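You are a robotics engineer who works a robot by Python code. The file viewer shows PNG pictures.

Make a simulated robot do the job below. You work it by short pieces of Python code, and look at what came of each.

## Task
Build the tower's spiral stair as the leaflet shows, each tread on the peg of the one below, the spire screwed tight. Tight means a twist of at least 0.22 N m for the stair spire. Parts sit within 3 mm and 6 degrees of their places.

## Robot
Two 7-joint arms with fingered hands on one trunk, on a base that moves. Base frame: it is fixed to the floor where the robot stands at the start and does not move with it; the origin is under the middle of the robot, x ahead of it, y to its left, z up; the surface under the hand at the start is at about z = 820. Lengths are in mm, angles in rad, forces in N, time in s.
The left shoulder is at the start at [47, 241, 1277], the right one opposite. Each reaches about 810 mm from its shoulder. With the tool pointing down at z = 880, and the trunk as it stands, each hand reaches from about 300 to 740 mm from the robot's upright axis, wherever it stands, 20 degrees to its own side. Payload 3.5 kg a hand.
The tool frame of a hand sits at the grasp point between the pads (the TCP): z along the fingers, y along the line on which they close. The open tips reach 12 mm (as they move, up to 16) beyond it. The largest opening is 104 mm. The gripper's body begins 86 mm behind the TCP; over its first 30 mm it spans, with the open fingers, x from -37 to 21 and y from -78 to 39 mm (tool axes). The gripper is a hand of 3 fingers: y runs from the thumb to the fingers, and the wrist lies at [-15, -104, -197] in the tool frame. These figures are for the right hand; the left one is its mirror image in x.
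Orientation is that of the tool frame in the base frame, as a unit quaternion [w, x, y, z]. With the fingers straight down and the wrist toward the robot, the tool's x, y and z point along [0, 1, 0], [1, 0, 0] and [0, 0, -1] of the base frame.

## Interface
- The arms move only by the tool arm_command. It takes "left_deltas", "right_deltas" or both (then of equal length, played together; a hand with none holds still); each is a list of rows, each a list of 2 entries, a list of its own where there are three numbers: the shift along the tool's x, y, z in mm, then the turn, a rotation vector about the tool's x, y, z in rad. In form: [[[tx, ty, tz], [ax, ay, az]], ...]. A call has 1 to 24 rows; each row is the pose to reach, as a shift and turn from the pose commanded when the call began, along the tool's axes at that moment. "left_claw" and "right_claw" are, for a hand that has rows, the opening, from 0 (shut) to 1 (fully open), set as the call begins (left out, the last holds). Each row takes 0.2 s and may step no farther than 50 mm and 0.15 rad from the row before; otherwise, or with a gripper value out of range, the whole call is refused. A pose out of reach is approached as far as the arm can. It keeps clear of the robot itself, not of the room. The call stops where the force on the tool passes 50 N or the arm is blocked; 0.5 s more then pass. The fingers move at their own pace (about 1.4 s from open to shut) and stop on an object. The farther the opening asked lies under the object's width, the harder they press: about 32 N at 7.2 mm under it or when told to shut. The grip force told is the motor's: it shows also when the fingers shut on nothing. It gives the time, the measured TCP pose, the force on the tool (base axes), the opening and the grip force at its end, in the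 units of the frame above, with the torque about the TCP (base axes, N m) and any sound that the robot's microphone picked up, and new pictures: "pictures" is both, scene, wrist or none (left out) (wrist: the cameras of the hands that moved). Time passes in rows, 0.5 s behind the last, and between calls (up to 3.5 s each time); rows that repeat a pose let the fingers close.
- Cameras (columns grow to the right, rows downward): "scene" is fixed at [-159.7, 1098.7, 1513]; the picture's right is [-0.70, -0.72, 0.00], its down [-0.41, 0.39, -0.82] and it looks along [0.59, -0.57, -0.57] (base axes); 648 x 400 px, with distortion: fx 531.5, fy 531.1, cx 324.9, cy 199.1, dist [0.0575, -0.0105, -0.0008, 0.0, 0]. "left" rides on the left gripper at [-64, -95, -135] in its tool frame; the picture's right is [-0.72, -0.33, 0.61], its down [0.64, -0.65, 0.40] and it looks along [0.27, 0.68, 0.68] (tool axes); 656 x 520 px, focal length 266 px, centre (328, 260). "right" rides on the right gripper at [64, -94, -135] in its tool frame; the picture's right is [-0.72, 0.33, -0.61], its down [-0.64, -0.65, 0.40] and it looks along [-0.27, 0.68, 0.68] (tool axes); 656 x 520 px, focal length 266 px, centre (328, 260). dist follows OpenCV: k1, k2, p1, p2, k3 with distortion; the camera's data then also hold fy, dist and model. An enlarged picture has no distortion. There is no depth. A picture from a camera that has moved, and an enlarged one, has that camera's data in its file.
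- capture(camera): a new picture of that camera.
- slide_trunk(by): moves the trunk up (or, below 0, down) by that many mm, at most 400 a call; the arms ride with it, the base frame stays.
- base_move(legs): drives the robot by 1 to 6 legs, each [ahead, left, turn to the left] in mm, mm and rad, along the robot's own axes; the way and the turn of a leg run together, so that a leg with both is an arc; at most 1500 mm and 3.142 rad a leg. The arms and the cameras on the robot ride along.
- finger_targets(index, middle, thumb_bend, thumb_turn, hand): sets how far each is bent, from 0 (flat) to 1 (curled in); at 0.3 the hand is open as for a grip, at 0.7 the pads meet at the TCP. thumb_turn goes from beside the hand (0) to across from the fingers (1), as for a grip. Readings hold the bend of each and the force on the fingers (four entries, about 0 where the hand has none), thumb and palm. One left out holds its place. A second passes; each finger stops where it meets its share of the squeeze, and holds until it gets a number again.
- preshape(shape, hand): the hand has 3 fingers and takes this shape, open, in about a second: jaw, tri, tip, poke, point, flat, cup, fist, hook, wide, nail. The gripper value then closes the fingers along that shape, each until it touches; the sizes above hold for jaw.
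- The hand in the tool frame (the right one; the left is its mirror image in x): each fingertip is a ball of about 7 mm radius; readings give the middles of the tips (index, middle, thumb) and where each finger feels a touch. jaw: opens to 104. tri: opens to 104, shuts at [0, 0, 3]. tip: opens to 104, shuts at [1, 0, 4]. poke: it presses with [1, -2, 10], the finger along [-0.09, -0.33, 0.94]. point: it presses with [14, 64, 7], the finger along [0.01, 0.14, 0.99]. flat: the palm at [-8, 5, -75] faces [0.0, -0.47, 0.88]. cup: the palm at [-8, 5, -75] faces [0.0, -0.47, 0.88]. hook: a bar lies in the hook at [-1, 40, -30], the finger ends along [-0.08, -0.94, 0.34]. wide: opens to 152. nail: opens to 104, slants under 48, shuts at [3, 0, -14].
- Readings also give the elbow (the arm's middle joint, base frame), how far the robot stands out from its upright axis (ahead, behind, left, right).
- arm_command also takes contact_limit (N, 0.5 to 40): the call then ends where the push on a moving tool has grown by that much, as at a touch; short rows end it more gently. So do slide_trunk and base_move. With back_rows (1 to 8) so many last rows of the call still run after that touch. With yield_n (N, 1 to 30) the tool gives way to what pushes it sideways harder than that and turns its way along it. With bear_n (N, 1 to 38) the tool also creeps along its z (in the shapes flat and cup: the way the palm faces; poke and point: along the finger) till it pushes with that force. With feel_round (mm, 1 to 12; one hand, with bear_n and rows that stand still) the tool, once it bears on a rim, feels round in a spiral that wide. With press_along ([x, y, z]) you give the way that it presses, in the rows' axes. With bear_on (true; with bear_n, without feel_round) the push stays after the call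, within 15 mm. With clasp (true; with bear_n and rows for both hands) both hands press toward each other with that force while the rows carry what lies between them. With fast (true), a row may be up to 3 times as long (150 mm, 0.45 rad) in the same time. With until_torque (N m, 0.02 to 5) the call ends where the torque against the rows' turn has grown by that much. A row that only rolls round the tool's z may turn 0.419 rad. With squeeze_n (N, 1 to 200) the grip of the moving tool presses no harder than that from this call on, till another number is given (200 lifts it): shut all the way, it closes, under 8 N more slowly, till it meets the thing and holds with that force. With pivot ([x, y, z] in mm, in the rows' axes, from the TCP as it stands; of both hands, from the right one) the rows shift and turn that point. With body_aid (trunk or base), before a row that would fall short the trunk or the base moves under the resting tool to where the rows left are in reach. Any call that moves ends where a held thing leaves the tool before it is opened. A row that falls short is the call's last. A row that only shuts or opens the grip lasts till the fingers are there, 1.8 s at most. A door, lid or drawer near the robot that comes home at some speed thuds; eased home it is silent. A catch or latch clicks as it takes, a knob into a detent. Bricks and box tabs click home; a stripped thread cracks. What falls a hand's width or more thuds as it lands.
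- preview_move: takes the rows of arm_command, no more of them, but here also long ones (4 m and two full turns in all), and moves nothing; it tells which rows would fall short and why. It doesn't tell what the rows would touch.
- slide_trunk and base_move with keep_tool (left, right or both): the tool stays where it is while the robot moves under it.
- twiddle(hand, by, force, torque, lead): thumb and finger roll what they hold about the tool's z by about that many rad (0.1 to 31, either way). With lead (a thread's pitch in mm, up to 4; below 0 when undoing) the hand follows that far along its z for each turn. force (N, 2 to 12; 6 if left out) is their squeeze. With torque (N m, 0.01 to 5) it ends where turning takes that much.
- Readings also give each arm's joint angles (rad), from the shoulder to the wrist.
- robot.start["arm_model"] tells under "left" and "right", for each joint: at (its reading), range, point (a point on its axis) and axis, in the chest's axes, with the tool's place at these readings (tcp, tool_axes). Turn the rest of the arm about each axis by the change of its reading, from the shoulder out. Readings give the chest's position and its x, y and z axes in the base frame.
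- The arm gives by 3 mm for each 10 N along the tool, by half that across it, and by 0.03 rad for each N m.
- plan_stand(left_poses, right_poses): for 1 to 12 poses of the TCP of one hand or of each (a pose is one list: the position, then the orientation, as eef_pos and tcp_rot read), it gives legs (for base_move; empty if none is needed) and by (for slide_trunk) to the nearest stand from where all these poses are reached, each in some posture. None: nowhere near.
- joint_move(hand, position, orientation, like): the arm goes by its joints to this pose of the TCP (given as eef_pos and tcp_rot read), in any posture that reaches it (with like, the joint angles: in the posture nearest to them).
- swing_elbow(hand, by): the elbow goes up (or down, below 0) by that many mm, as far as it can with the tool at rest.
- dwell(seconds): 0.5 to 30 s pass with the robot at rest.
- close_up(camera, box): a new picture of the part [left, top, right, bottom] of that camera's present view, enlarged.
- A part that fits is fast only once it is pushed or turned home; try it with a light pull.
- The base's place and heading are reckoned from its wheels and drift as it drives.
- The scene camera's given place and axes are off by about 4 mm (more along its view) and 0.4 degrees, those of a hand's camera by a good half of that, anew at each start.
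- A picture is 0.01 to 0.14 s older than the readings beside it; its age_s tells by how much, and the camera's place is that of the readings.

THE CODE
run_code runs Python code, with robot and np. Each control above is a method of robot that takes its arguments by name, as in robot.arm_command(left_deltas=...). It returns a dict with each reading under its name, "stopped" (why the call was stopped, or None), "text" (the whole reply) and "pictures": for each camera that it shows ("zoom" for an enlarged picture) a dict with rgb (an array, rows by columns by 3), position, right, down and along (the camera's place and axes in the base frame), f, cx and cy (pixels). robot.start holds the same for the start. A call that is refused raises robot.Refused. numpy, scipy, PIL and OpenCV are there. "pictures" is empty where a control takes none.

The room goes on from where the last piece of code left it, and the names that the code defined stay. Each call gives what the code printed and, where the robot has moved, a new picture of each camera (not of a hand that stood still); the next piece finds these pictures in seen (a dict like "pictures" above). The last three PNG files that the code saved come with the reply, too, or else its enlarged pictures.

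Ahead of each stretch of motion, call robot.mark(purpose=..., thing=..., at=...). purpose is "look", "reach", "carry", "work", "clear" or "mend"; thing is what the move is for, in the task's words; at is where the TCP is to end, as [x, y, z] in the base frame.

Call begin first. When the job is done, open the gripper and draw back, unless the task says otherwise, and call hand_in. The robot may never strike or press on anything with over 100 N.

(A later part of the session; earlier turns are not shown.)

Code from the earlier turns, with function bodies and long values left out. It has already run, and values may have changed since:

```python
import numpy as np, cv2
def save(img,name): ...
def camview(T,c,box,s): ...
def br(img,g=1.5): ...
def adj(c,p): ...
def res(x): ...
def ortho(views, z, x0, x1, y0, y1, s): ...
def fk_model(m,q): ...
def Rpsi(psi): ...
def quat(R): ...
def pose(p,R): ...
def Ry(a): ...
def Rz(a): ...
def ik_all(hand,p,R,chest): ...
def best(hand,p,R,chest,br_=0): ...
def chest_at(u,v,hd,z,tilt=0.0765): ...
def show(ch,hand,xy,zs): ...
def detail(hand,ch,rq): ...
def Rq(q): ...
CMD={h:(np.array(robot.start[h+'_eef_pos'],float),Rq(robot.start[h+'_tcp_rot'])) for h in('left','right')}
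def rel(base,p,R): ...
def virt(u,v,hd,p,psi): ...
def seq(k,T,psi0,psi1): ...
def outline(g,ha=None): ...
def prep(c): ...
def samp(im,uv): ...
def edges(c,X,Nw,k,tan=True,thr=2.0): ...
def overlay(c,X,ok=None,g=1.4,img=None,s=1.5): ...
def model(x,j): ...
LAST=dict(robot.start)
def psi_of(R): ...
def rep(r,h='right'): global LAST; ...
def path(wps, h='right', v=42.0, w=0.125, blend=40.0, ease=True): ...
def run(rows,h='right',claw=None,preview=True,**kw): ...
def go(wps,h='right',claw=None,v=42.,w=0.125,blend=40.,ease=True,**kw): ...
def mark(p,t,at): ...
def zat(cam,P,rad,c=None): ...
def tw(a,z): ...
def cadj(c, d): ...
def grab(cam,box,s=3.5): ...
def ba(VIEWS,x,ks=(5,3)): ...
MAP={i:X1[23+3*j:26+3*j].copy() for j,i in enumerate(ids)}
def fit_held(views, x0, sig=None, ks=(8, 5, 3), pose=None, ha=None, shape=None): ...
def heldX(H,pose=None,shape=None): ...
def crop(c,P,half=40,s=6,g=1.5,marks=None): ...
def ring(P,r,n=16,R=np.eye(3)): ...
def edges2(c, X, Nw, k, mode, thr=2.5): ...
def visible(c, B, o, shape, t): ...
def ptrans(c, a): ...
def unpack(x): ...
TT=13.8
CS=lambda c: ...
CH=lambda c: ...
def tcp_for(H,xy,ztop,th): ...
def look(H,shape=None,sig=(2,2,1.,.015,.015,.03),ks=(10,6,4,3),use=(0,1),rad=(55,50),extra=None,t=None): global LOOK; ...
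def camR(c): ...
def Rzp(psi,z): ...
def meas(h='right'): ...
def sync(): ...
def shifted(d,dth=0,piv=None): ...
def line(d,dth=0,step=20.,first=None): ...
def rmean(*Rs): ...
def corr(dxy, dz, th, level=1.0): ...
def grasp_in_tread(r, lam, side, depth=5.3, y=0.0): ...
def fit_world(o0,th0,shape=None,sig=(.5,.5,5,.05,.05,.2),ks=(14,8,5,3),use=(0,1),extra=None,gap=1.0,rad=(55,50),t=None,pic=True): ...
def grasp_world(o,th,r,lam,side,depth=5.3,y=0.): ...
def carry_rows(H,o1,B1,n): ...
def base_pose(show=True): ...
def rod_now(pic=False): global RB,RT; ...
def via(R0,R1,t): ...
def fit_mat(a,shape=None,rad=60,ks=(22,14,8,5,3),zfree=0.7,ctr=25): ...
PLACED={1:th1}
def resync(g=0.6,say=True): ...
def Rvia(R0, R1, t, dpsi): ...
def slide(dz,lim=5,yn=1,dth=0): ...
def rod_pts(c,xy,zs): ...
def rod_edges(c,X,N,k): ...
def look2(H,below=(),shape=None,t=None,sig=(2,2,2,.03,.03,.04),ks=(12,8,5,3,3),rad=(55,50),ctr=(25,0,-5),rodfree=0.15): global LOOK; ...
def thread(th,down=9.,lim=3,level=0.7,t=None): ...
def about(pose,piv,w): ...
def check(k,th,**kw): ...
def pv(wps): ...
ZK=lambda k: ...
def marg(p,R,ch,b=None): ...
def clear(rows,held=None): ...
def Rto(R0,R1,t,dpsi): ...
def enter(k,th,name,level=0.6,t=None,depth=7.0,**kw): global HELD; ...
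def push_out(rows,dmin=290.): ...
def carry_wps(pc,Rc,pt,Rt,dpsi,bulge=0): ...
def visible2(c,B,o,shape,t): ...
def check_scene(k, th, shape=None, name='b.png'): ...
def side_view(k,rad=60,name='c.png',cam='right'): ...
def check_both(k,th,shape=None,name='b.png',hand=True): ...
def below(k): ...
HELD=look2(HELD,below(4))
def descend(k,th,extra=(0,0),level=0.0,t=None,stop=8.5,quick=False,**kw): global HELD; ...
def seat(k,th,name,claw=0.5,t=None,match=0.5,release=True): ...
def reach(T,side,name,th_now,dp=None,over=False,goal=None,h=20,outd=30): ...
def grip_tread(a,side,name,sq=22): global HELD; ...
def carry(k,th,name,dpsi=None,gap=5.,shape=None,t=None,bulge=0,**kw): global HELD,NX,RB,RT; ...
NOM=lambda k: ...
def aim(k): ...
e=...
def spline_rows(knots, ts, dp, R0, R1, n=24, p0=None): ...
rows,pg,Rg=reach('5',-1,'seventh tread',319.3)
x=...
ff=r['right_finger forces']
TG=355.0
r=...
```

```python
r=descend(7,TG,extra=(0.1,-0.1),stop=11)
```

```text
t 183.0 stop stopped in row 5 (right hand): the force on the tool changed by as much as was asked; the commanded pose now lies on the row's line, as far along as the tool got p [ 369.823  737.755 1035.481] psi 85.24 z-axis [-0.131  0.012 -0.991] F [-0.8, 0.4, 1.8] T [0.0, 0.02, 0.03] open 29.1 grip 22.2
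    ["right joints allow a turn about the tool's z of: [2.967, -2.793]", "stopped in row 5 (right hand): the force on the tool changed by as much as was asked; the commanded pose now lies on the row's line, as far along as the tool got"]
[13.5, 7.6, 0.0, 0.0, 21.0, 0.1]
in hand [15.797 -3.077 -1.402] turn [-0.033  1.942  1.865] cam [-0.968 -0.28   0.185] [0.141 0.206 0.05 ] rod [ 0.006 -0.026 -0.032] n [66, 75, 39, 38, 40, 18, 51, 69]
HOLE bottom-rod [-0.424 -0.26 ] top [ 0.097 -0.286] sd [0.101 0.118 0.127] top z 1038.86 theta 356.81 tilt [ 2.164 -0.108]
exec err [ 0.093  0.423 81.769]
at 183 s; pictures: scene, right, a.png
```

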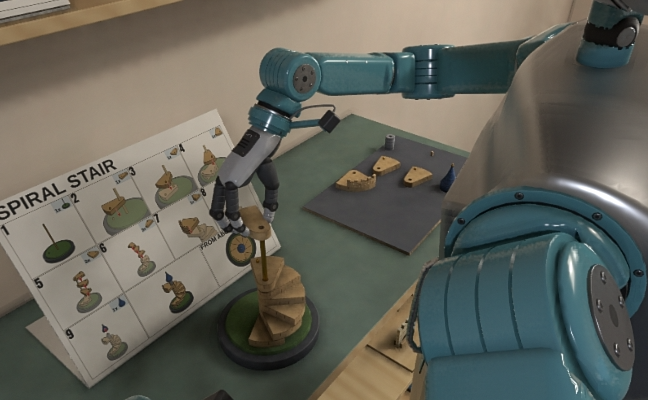

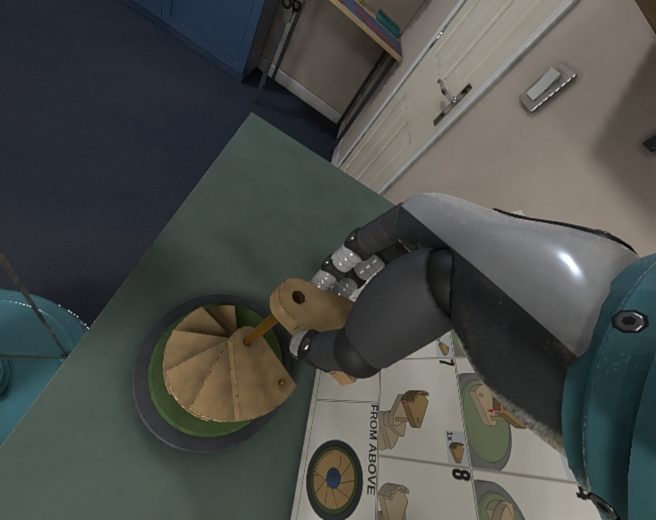

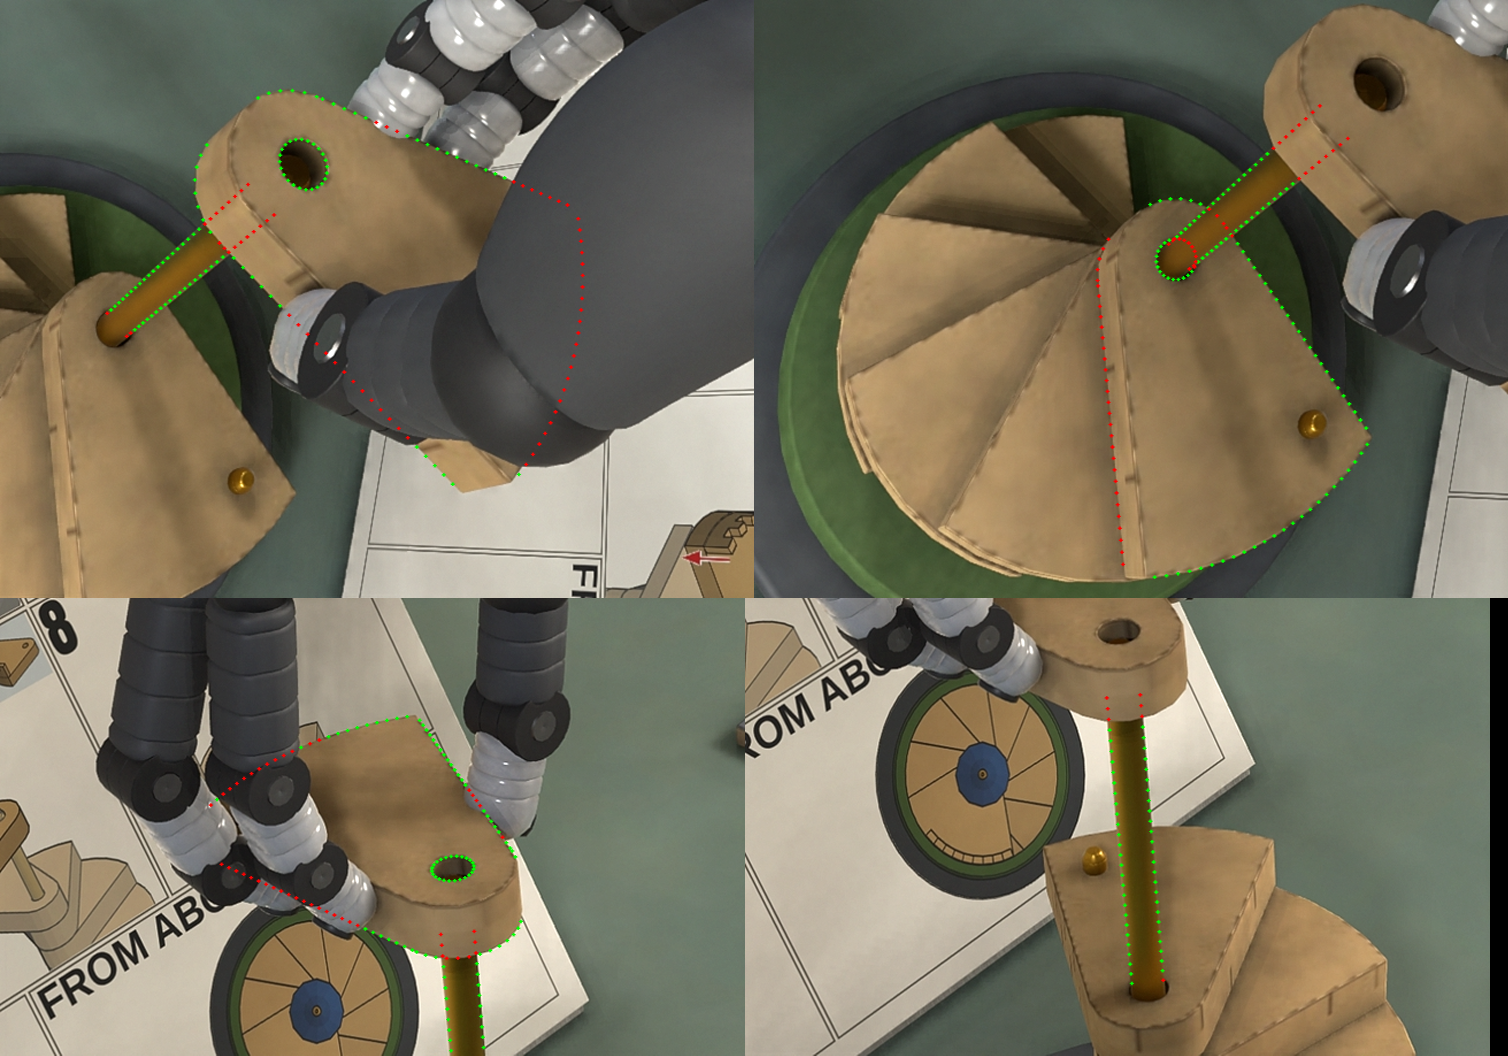

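```python
CMD['right']=(LOOK['pt'],LOOK['Rt']);p1,R1=corr(-LOOK['err']+np.array([0.1,-0.1]),0,356.0,0.3)
print(p1-LOOK['pt'])
r=run([(p1-[0,0,z],R1) for z in(-0.2,0.0,0.8,2,4)],contact_limit=3.5)
if not r['stopped']:
    D=LOOK['o'][2]-0.7-ZK(7)-11
    r=run([(p1-[0,0,z],R1) for z in np.linspace(4,D,7)[1:]],contact_limit=7)
print(r['right_finger forces']);HELD=look2(HELD,below(7))
```

```text
[ 0.507 -0.058  0.177]
t 184.4 stop None p [ 370.726  739.561 1031.121] psi 84.78 z-axis [-0.117  0.015 -0.993] F [-0.7, 1.0, -1.2] T [0.02, 0.02, 0.01] open 29.0 grip 21.9
    ["right joints allow a turn about the tool's z of: [2.967, -2.793]"]
t 187.9 stop None p [369.466 737.152 953.728] psi 84.80 z-axis [-0.117  0.014 -0.993] F [1.2, 1.1, 0.1] T [-0.03, -0.01, -0.04] open 29.0 grip 22.8
    ["right joints allow a turn about the tool's z of: [2.967, -2.618]"]
[13.7, 6.9, 0.0, 0.0, 19.7, 0.1]
in hand [16.448 -2.849 -1.133] turn [-0.137 -1.274 -1.446] cam [ 0.197 -0.558  0.415] [ 0.02   0.002 -0.034] rod [0.014 0.036 0.118] n [38, 36, 36, 42, 30, 41, 40, 20]
HOLE bottom-rod [-0.444 -0.458] top [-0.4   -0.378] sd [0.119 0.203 0.193] top z 956.89 theta 355.01 tilt [0.183 0.33 ]
at 188 s; pictures: scene, right, a.png
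```

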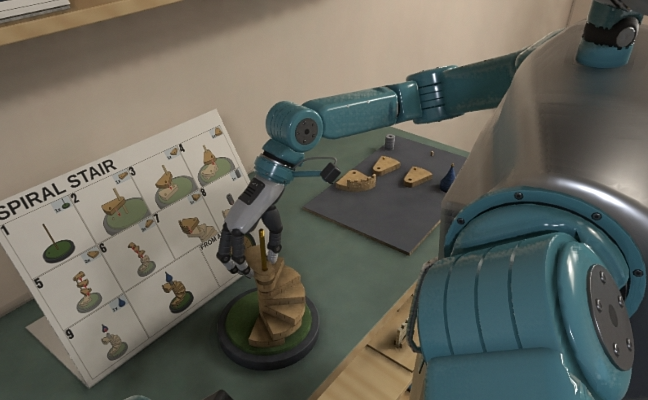

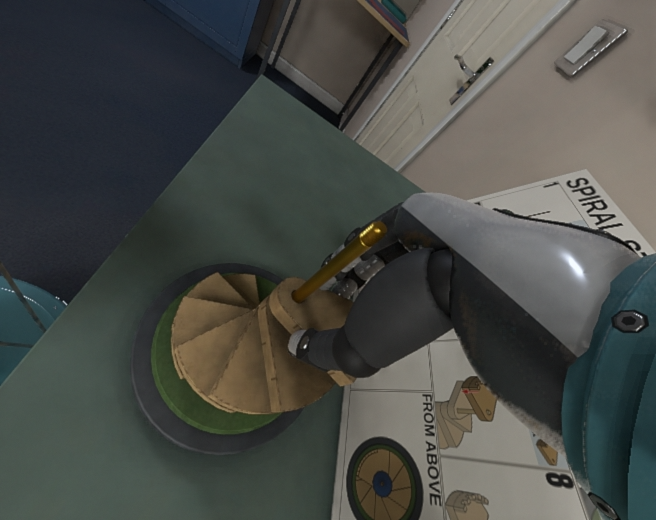

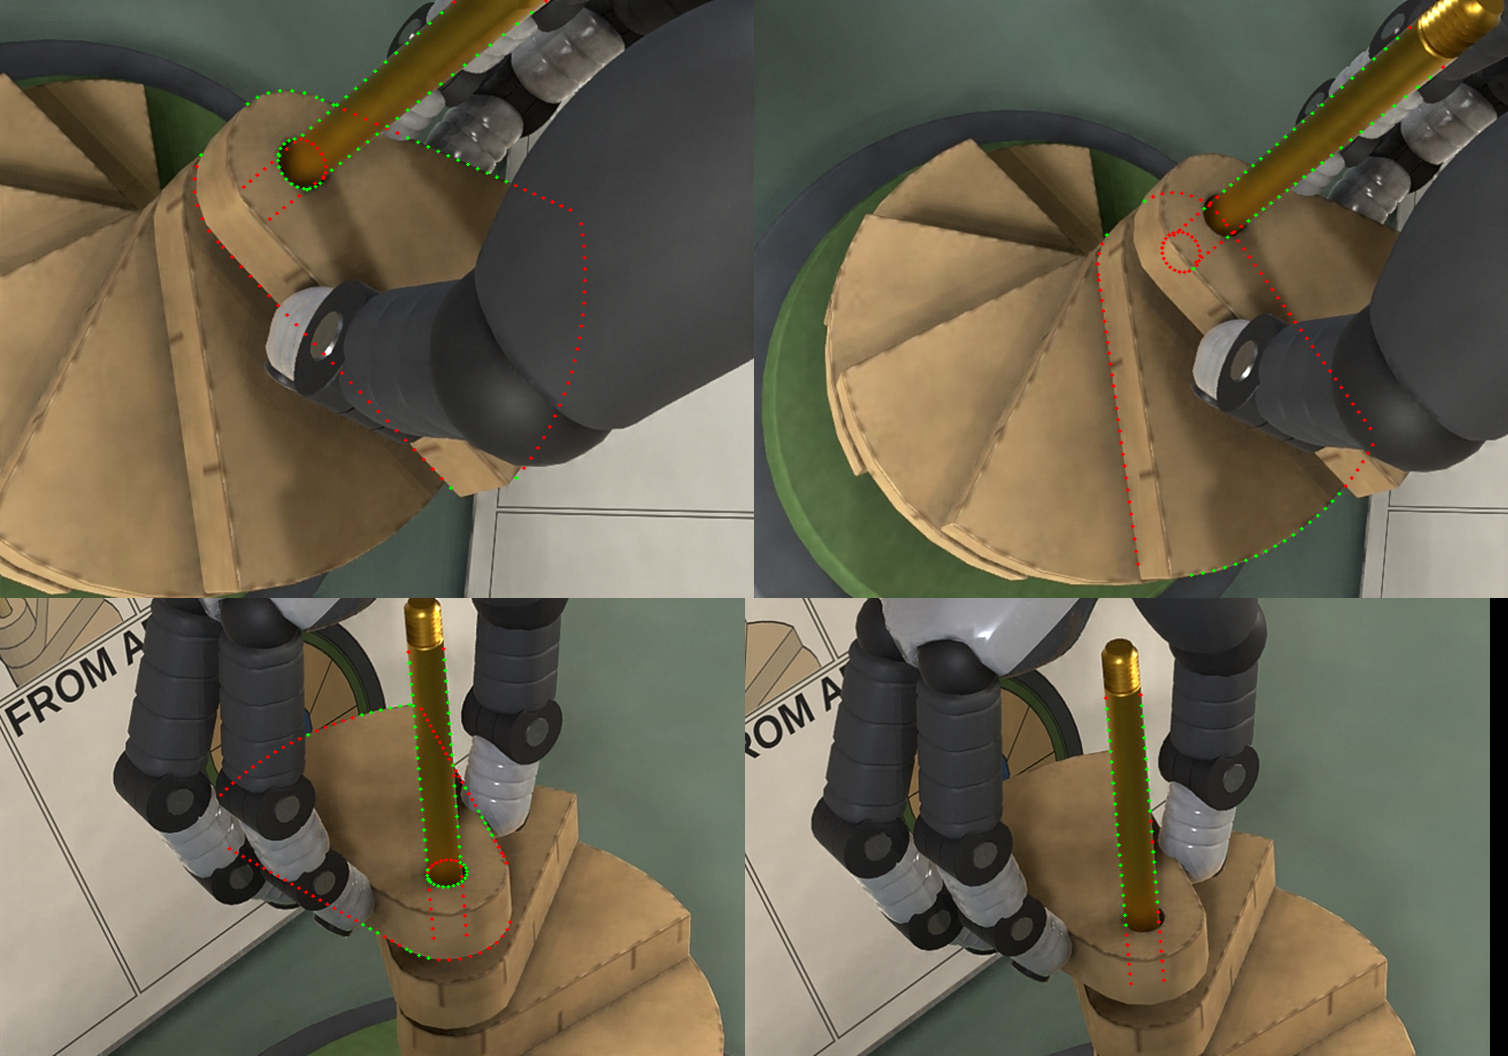

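```python
def seat2(k,th,name,t=None,lim=4,extra=1.5,**kw):
    global HELD
    t=t or TT;CMD['right']=(LOOK['pt'],LOOK['Rt']);p1,R1=corr(-0.6*LOOK['mid'],0,th,0.7)
    D=LOOK['o'][2]-ZK(k)+extra
    zs=np.r_[1.0,np.linspace(1.0,D,max(3,int(D/1.5)))[1:]]
    r=run([(p1-[0,0,z],R1) for z in zs],contact_limit=lim)
    print(r['right_finger forces']);HELD=look2(HELD,below(k),t=t,**kw);print('above seat %.2f'%(LOOK['o'][2]-ZK(k)));return r
r=seat2(7,355.2,'seventh tread')
```

```text
t 190.3 stop stopped in row 8 (right hand): the force on the tool changed by as much as was asked; the commanded pose now lies on the row's line, as far along as the tool got p [368.637 736.931 942.489] psi 84.76 z-axis [-0.119  0.014 -0.993] F [-2.3, -1.2, 0.5] T [0.01, 0.0, 0.02] open 25.7 grip 22.0
    ["right joints allow a turn about the tool's z of: [2.967, -2.618]", "stopped in row 8 (right hand): the force on the tool changed by as much as was asked; the commanded pose now lies on the row's line, as far along as the tool got"]
[13.8, 6.4, 0.0, 0.0, 20.9, 0.0]
in hand [15.712 -2.909 -1.612] turn [ 0.427  1.074 -1.569] cam [ 1.059 -1.176  1.056] [ 0.021  0.029 -0.036] rod [0.032 0.027 0.112] n [37, 33, 37, 51, 31, 51, 51, 18]
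HOLE bottom-rod [-0.177  0.453] top [0.137 0.389] sd [0.166 0.269 0.219] top z 946.40 theta 353.39 tilt [ 1.302 -0.264]
above seat 1.07
at 190 s; pictures: scene, right, a.png
```

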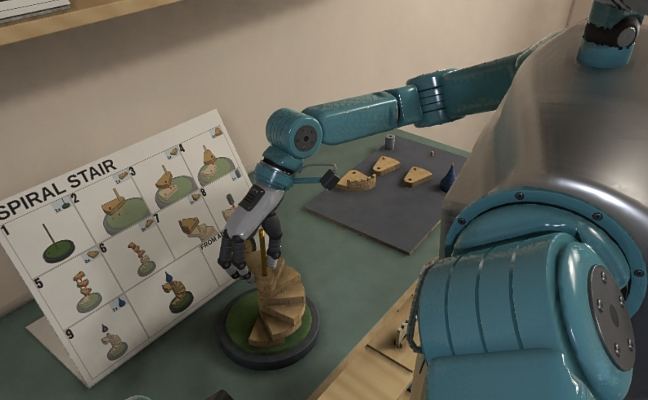

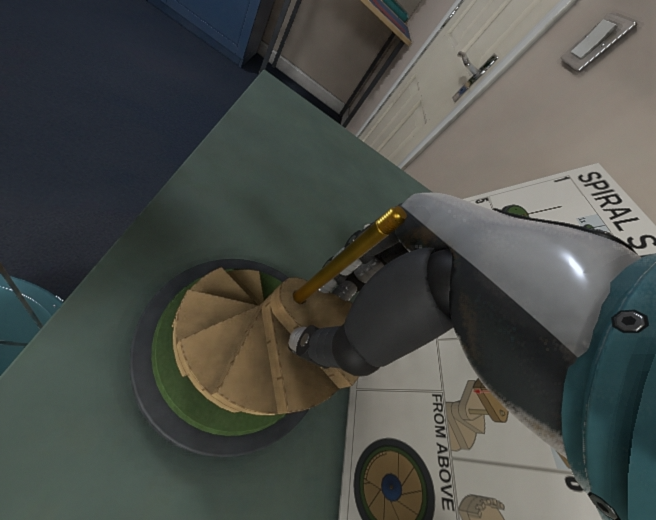

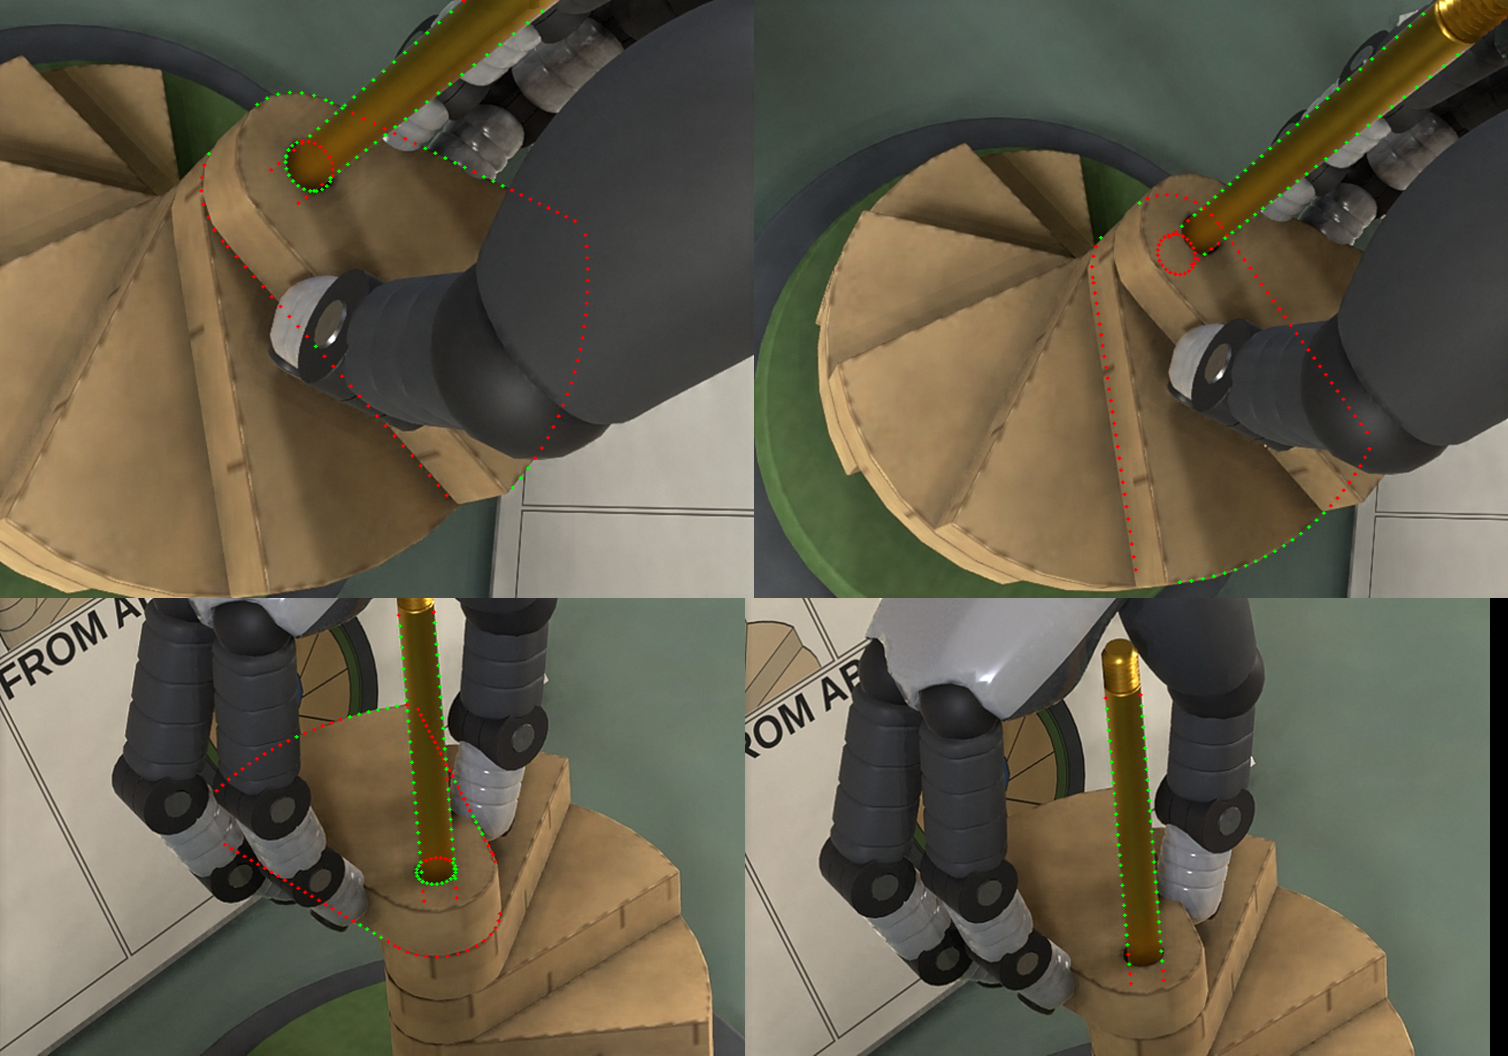

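```python
CMD['right']=(LOOK['pt'],LOOK['Rt'])
mark('clear','seventh tread',LOOK['pt']+[0,0,0.5])
r=run([(LOOK['pt']+[0,0,0.3],LOOK['Rt'])],claw=0.5)
NX=check_both(7,353.4)
rows,pg,Rg=reach('6',-1,'eighth tread',353.4)
for p,R in rows: print(np.round(p),round(psi_of(R)))
```

```text
t 191.7 stop None p [368.746 736.875 942.472] psi 84.70 z-axis [-0.118  0.014 -0.993] F [0.1, 0.1, -0.2] T [-0.02, 0.01, 0.03] open 51.1 grip 0.0
    ["right joints allow a turn about the tool's z of: [2.967, -2.618]"]
tread 7 theta 353.75 step 34.45 hole above seat 1.45 socket -0.58 tilt [ 1.942 -1.599] n [72, 39] next 29.84
   cmd err [ 0.471 -1.268 -0.205] [-0.016 -0.035 -0.089]
18 turn -79
rod [  6  12  26  36  47  72 104 141 181 222 265 308 351 382 410 438 460 467] leaflet 109 spire 23
low [932 939 955 976 978 973 965 957 949 941 932 924 916 908 900 888 862 849]
[370. 738. 949.] 85
[376. 738. 962.] 85
[397. 729. 988.] 84
[407. 693. 991.] 80
[414. 654. 991.] 75
[420. 614. 987.] 70
[425. 575. 978.] 64
[429. 536. 970.] 58
[434. 497. 962.] 52
[439. 457. 954.] 46
[443. 418. 946.] 40
[448. 379. 938.] 34
[452. 340. 929.] 28
[457. 301. 921.] 22
[462. 261. 913.] 16
[466. 225. 902.] 10
[468. 210. 876.] 7
[469. 206. 863.] 6
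at 192 s; pictures: scene, right, b.png
```

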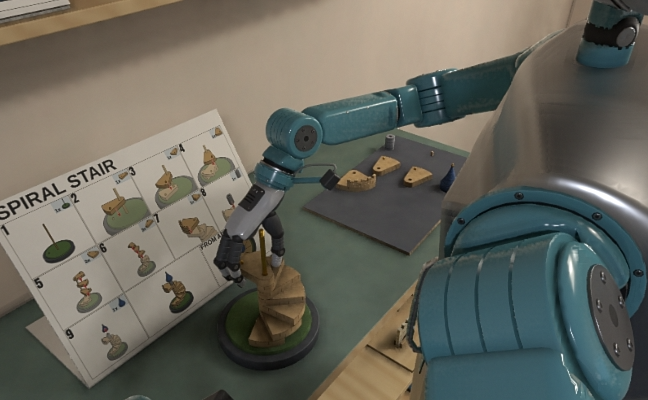

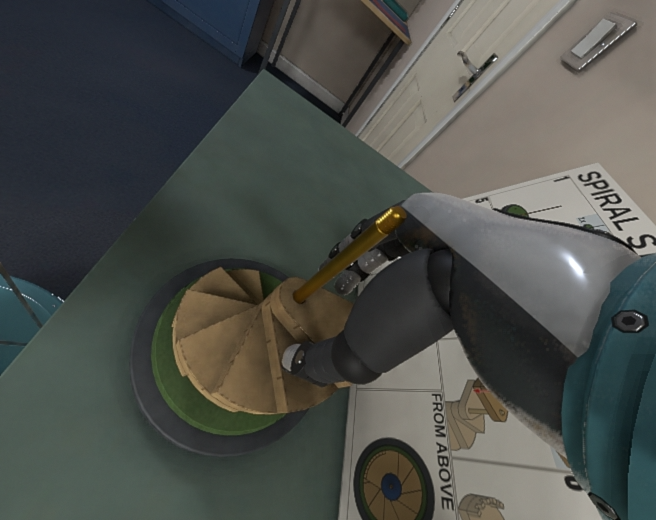

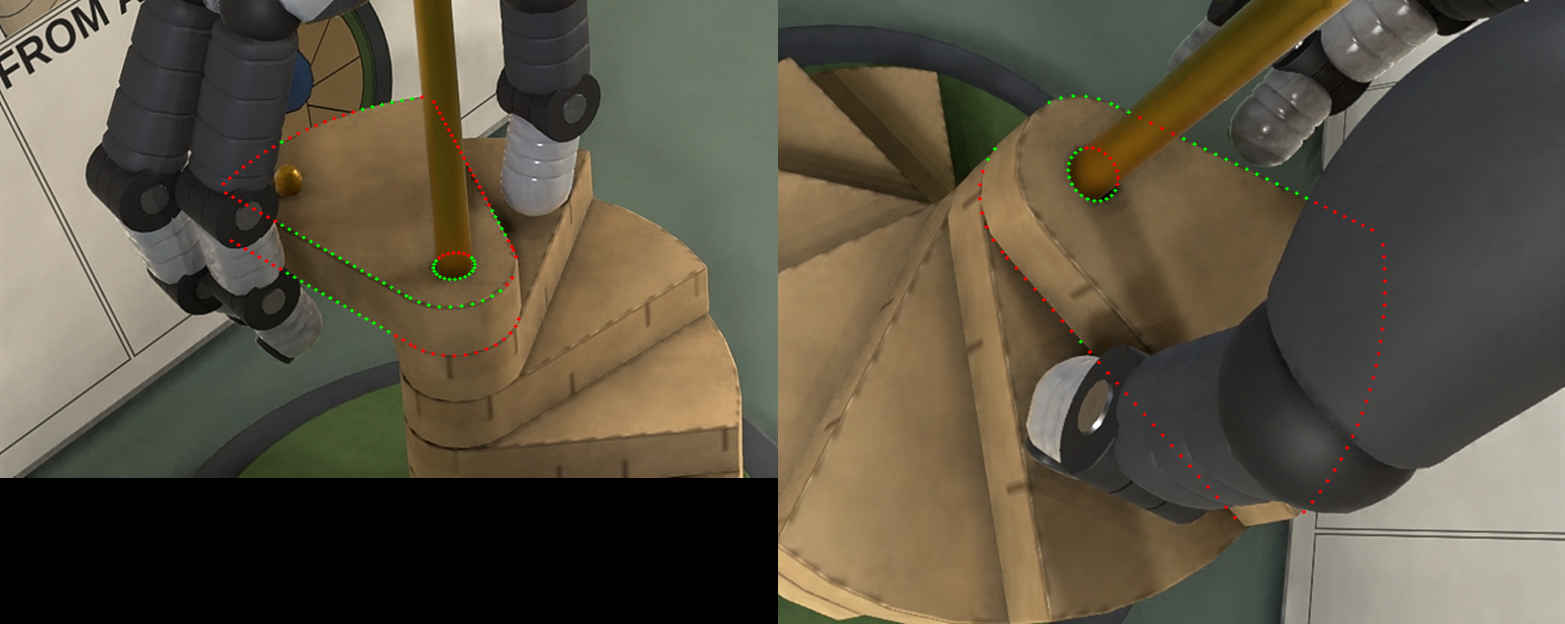

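```python
mark('reach','eighth tread',pg)
r=run(rows,claw=0.5)
if r: x=fit_mat(MAP['6'],zfree=1.0);NX=check_both(7,PLACED[7])
```

```text
t 195.7 stop None p [471.431 206.46  860.794] psi 5.99 z-axis [-0.018  0.16  -0.987] F [0.8, 0.8, 0.1] T [0.02, 0.01, 0.05] open 52.2 grip 0.1
    ["right joints allow a turn about the tool's z of: [0.0, 0.0]"]
mat fit [466.684 221.246 -83.974 843.323] diff [-0.304 -2.053  0.116 -1.077] n 72 med 0.26
tread 7 theta 354.13 step 34.84 hole above seat 1.44 socket -0.64 tilt [ 1.861 -1.931] n [85] next 30.08
at 196 s; pictures: scene, right, a.png, b.png
```

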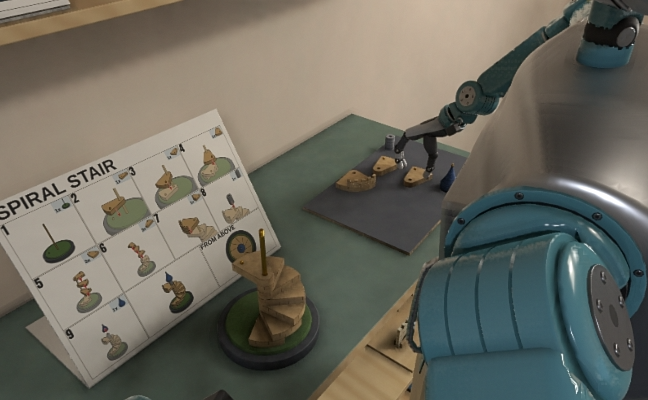

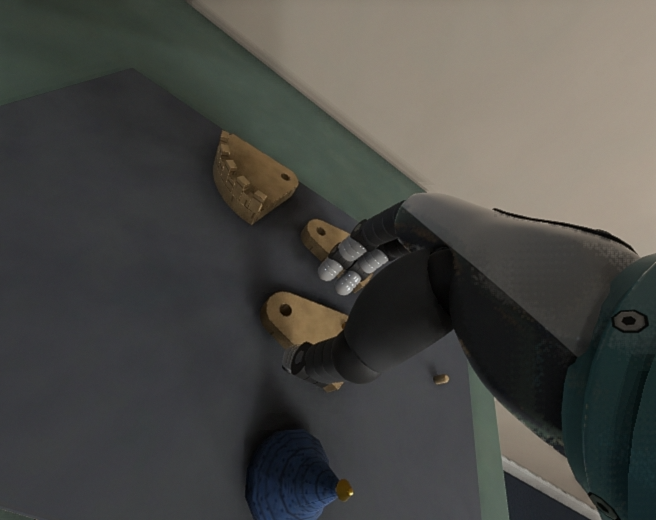

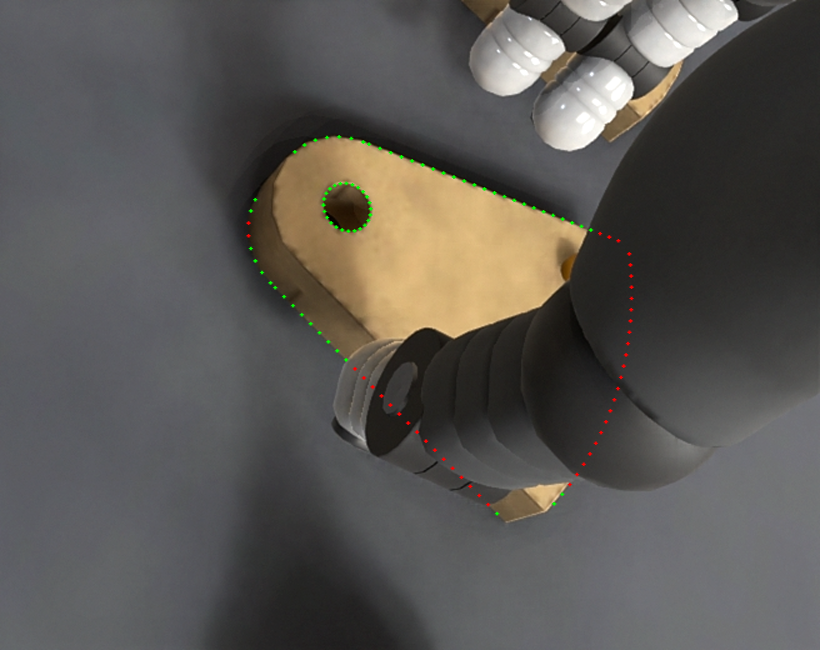

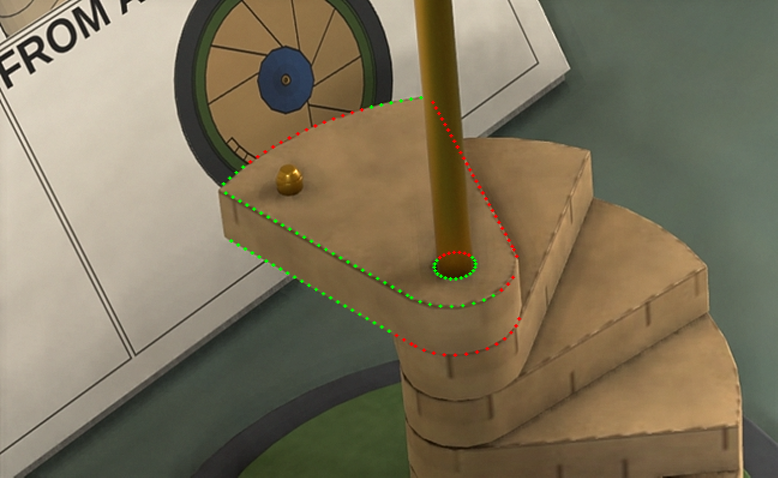

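```python
print(LAST['right_joint angles'])
LZ3=prep(zat('right',np.r_[np.array([578,297])+25*e(140.7),850],58));SZ1=prep(zat('right',np.r_[387,168,865],38))
r=grip_tread(x,-1,'eighth tread')
SZ2=prep(zat('right',np.r_[387,168,865],38));LZ4=prep(zat('right',np.r_[np.array([578,297])+25*e(140.7),850],58))
save(np.vstack([np.hstack([br(LZ3['rgb'],1.5),br(SZ1['rgb'],1.8)]),np.hstack([br(LZ4['rgb'],1.5),br(SZ2['rgb'],1.8)])]),'c.png')
```

```text
[0.623, 1.599, -1.401, 1.545, 2.217, -0.068, -0.363]
   cmd err [ 1.977  0.885 -1.01 ] [0.214 0.108 0.096]
t 198.0 stop stopped in row 8 (right hand): the force on the tool changed by as much as was asked; the commanded pose now lies on the row's line, as far along as the tool got p [471.471 205.359 841.947] psi 6.03 z-axis [-0.016  0.159 -0.987] F [0.3, -0.2, 0.5] T [-0.02, -0.04, 0.0] open 52.5 grip 0.0
    ["right joints allow a turn about the tool's z of: [0.0, 0.0]", "stopped in row 8 (right hand): the force on the tool changed by as much as was asked; the commanded pose now lies on the row's line, as far along as the tool got"]
down at [2.003 0.961 0.044] [0.0, 0.5, 0.1, 0.1, 0.0, 0.0]
t 199.7 stop None p [470.361 203.908 842.055] psi 5.84 z-axis [-0.017  0.157 -0.987] F [0.3, -0.1, 0.2] T [-0.02, -0.01, -0.01] open 30.5 grip 21.9
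    ["right joints allow a turn about the tool's z of: [0.0, 0.0]"]
[13.3, 8.0, 0.0, 0.1, 20.7, 0.1] [[5.2, 20.9, 4.4], [-11.7, 25.2, 4.0], [0.4, -24.0, 3.1]]
in hand [15.953 -1.037  0.135] turn [-0.412  0.303 -0.275] scene gap [0. 0. 0.] n [66, 0] med 0.17
hole-rod [ 114.304 -517.384] scene [ 114.304 -517.384] top z 844.45 theta -84.44 tilt deg [ 0.507 -0.362]
at 200 s; pictures: scene, right, a.png, c.png
```

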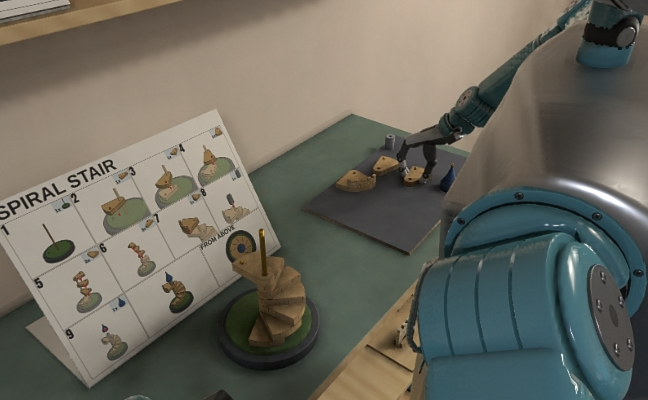

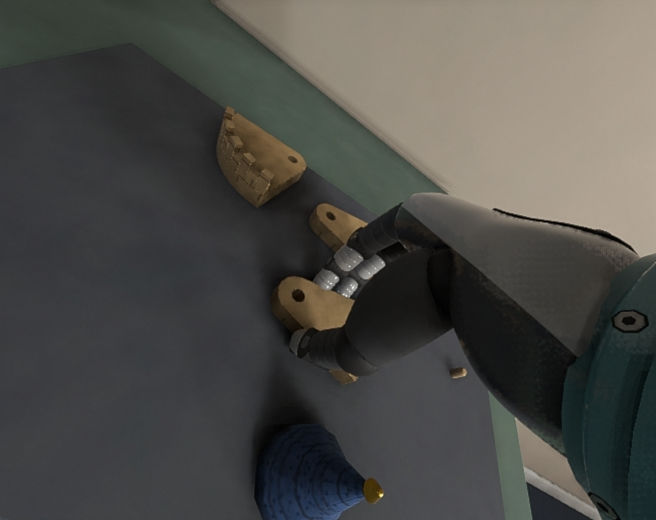

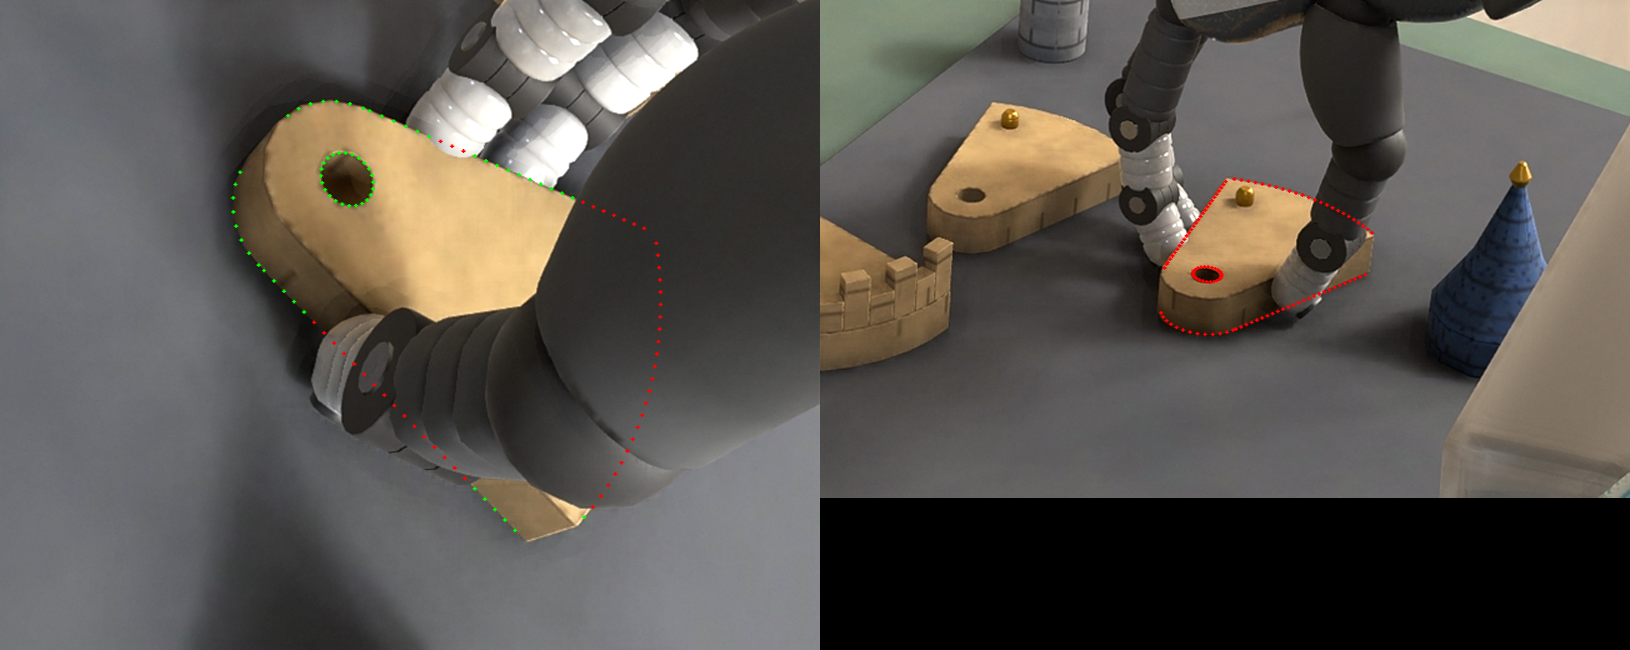

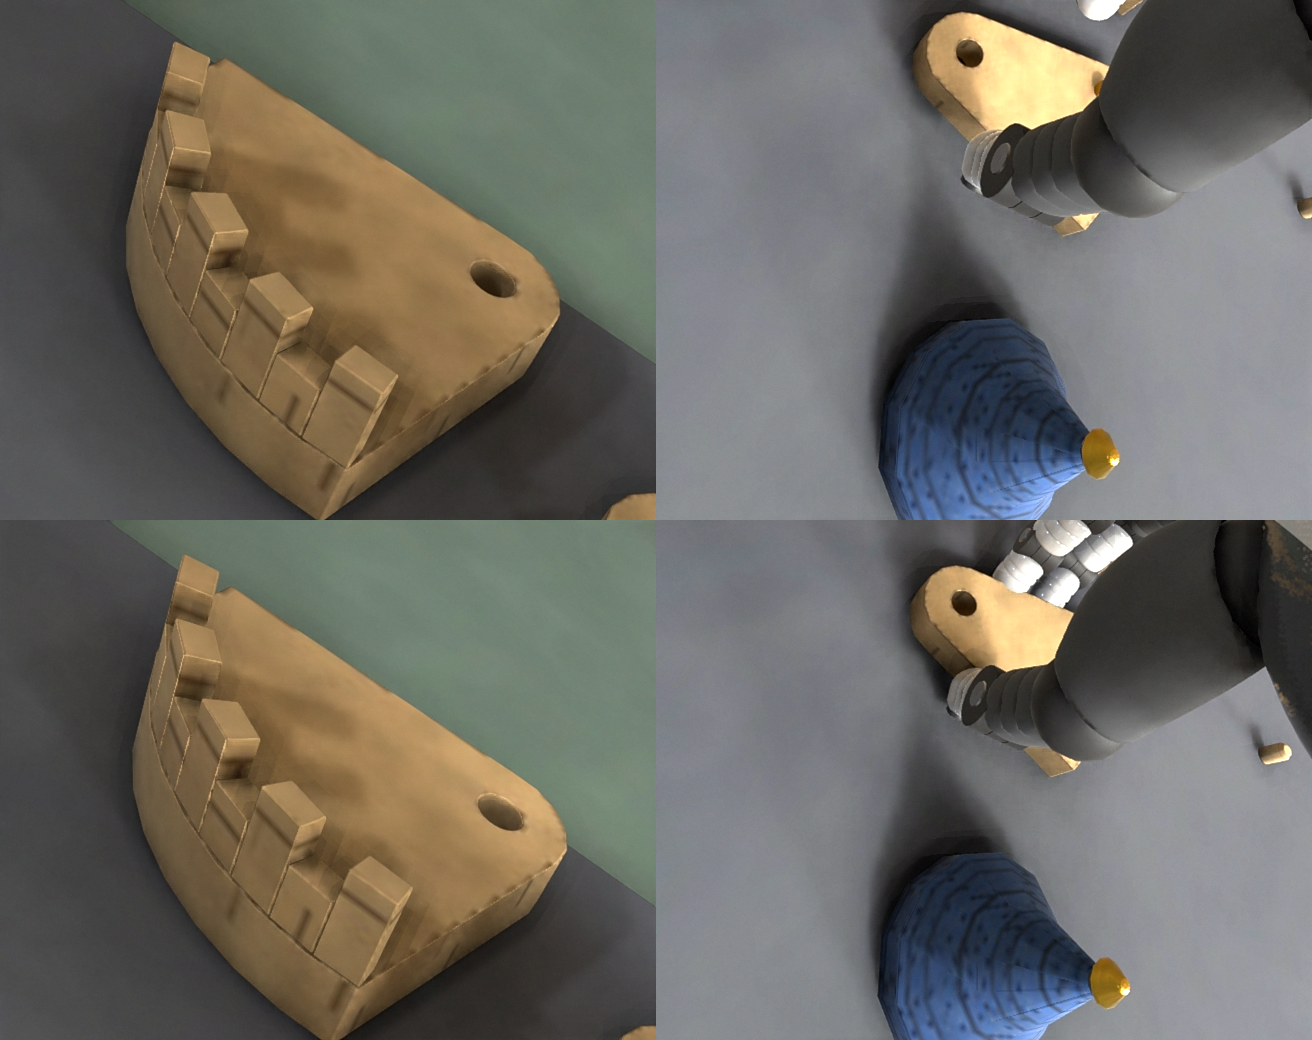

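```python
r=carry(8,aim(8),'eighth tread');TG=aim(8);print(TG)
```

```text
rod tip [ 353.505  736.794 1034.957] moved [ 0.081 -0.084] err 0.083
   cmd err [ 0.563 -1.144  0.104] [ 0.056  0.082 -0.096]
rod [471 470 460 443 425 407 377 340 303 267 231 196 163 133 105  80  55  29] leaflet 155 spire 15
low [ 830  839  857  887  901  914  927  939  952  965  978  991 1003 1016 1029 1042 1052 1056]
t 204.4 stop None p [ 366.018  744.997 1052.317] psi 120.63 z-axis [-0.13  -0.069 -0.989] F [-0.3, -0.2, -0.8] T [0.01, 0.02, 0.02] open 30.2 grip 22.1
    ["right joints allow a turn about the tool's z of: [3.84, -1.396]"]
21 [12.3, 8.6, 0.0, 0.0, 20.9, 0.0] [1.178, 0.319, -0.96, 1.482, 1.613, -1.557, -0.698]
tread 7 theta 353.86 step 34.56 hole above seat 1.53 socket -0.71 tilt [ 2.132 -1.802] n [87, 63] next 29.93
in hand [15.424 -1.036 -0.283] turn [-0.209  1.139 -0.854] cam [-2.426  0.727  0.31 ] [ 0.063  0.145 -0.04 ] rod [ 0.018  0.    -0.013] n [65, 58, 39, 38, 41, 18, 50, 63]
HOLE bottom-rod [-0.835 -1.856] top [-0.682 -1.745] sd [0.106 0.126 0.128] top z 1053.31 theta 29.49 tilt [0.637 0.461]
30.399999999999984
at 204 s; pictures: scene, right, b.png, a.png
```

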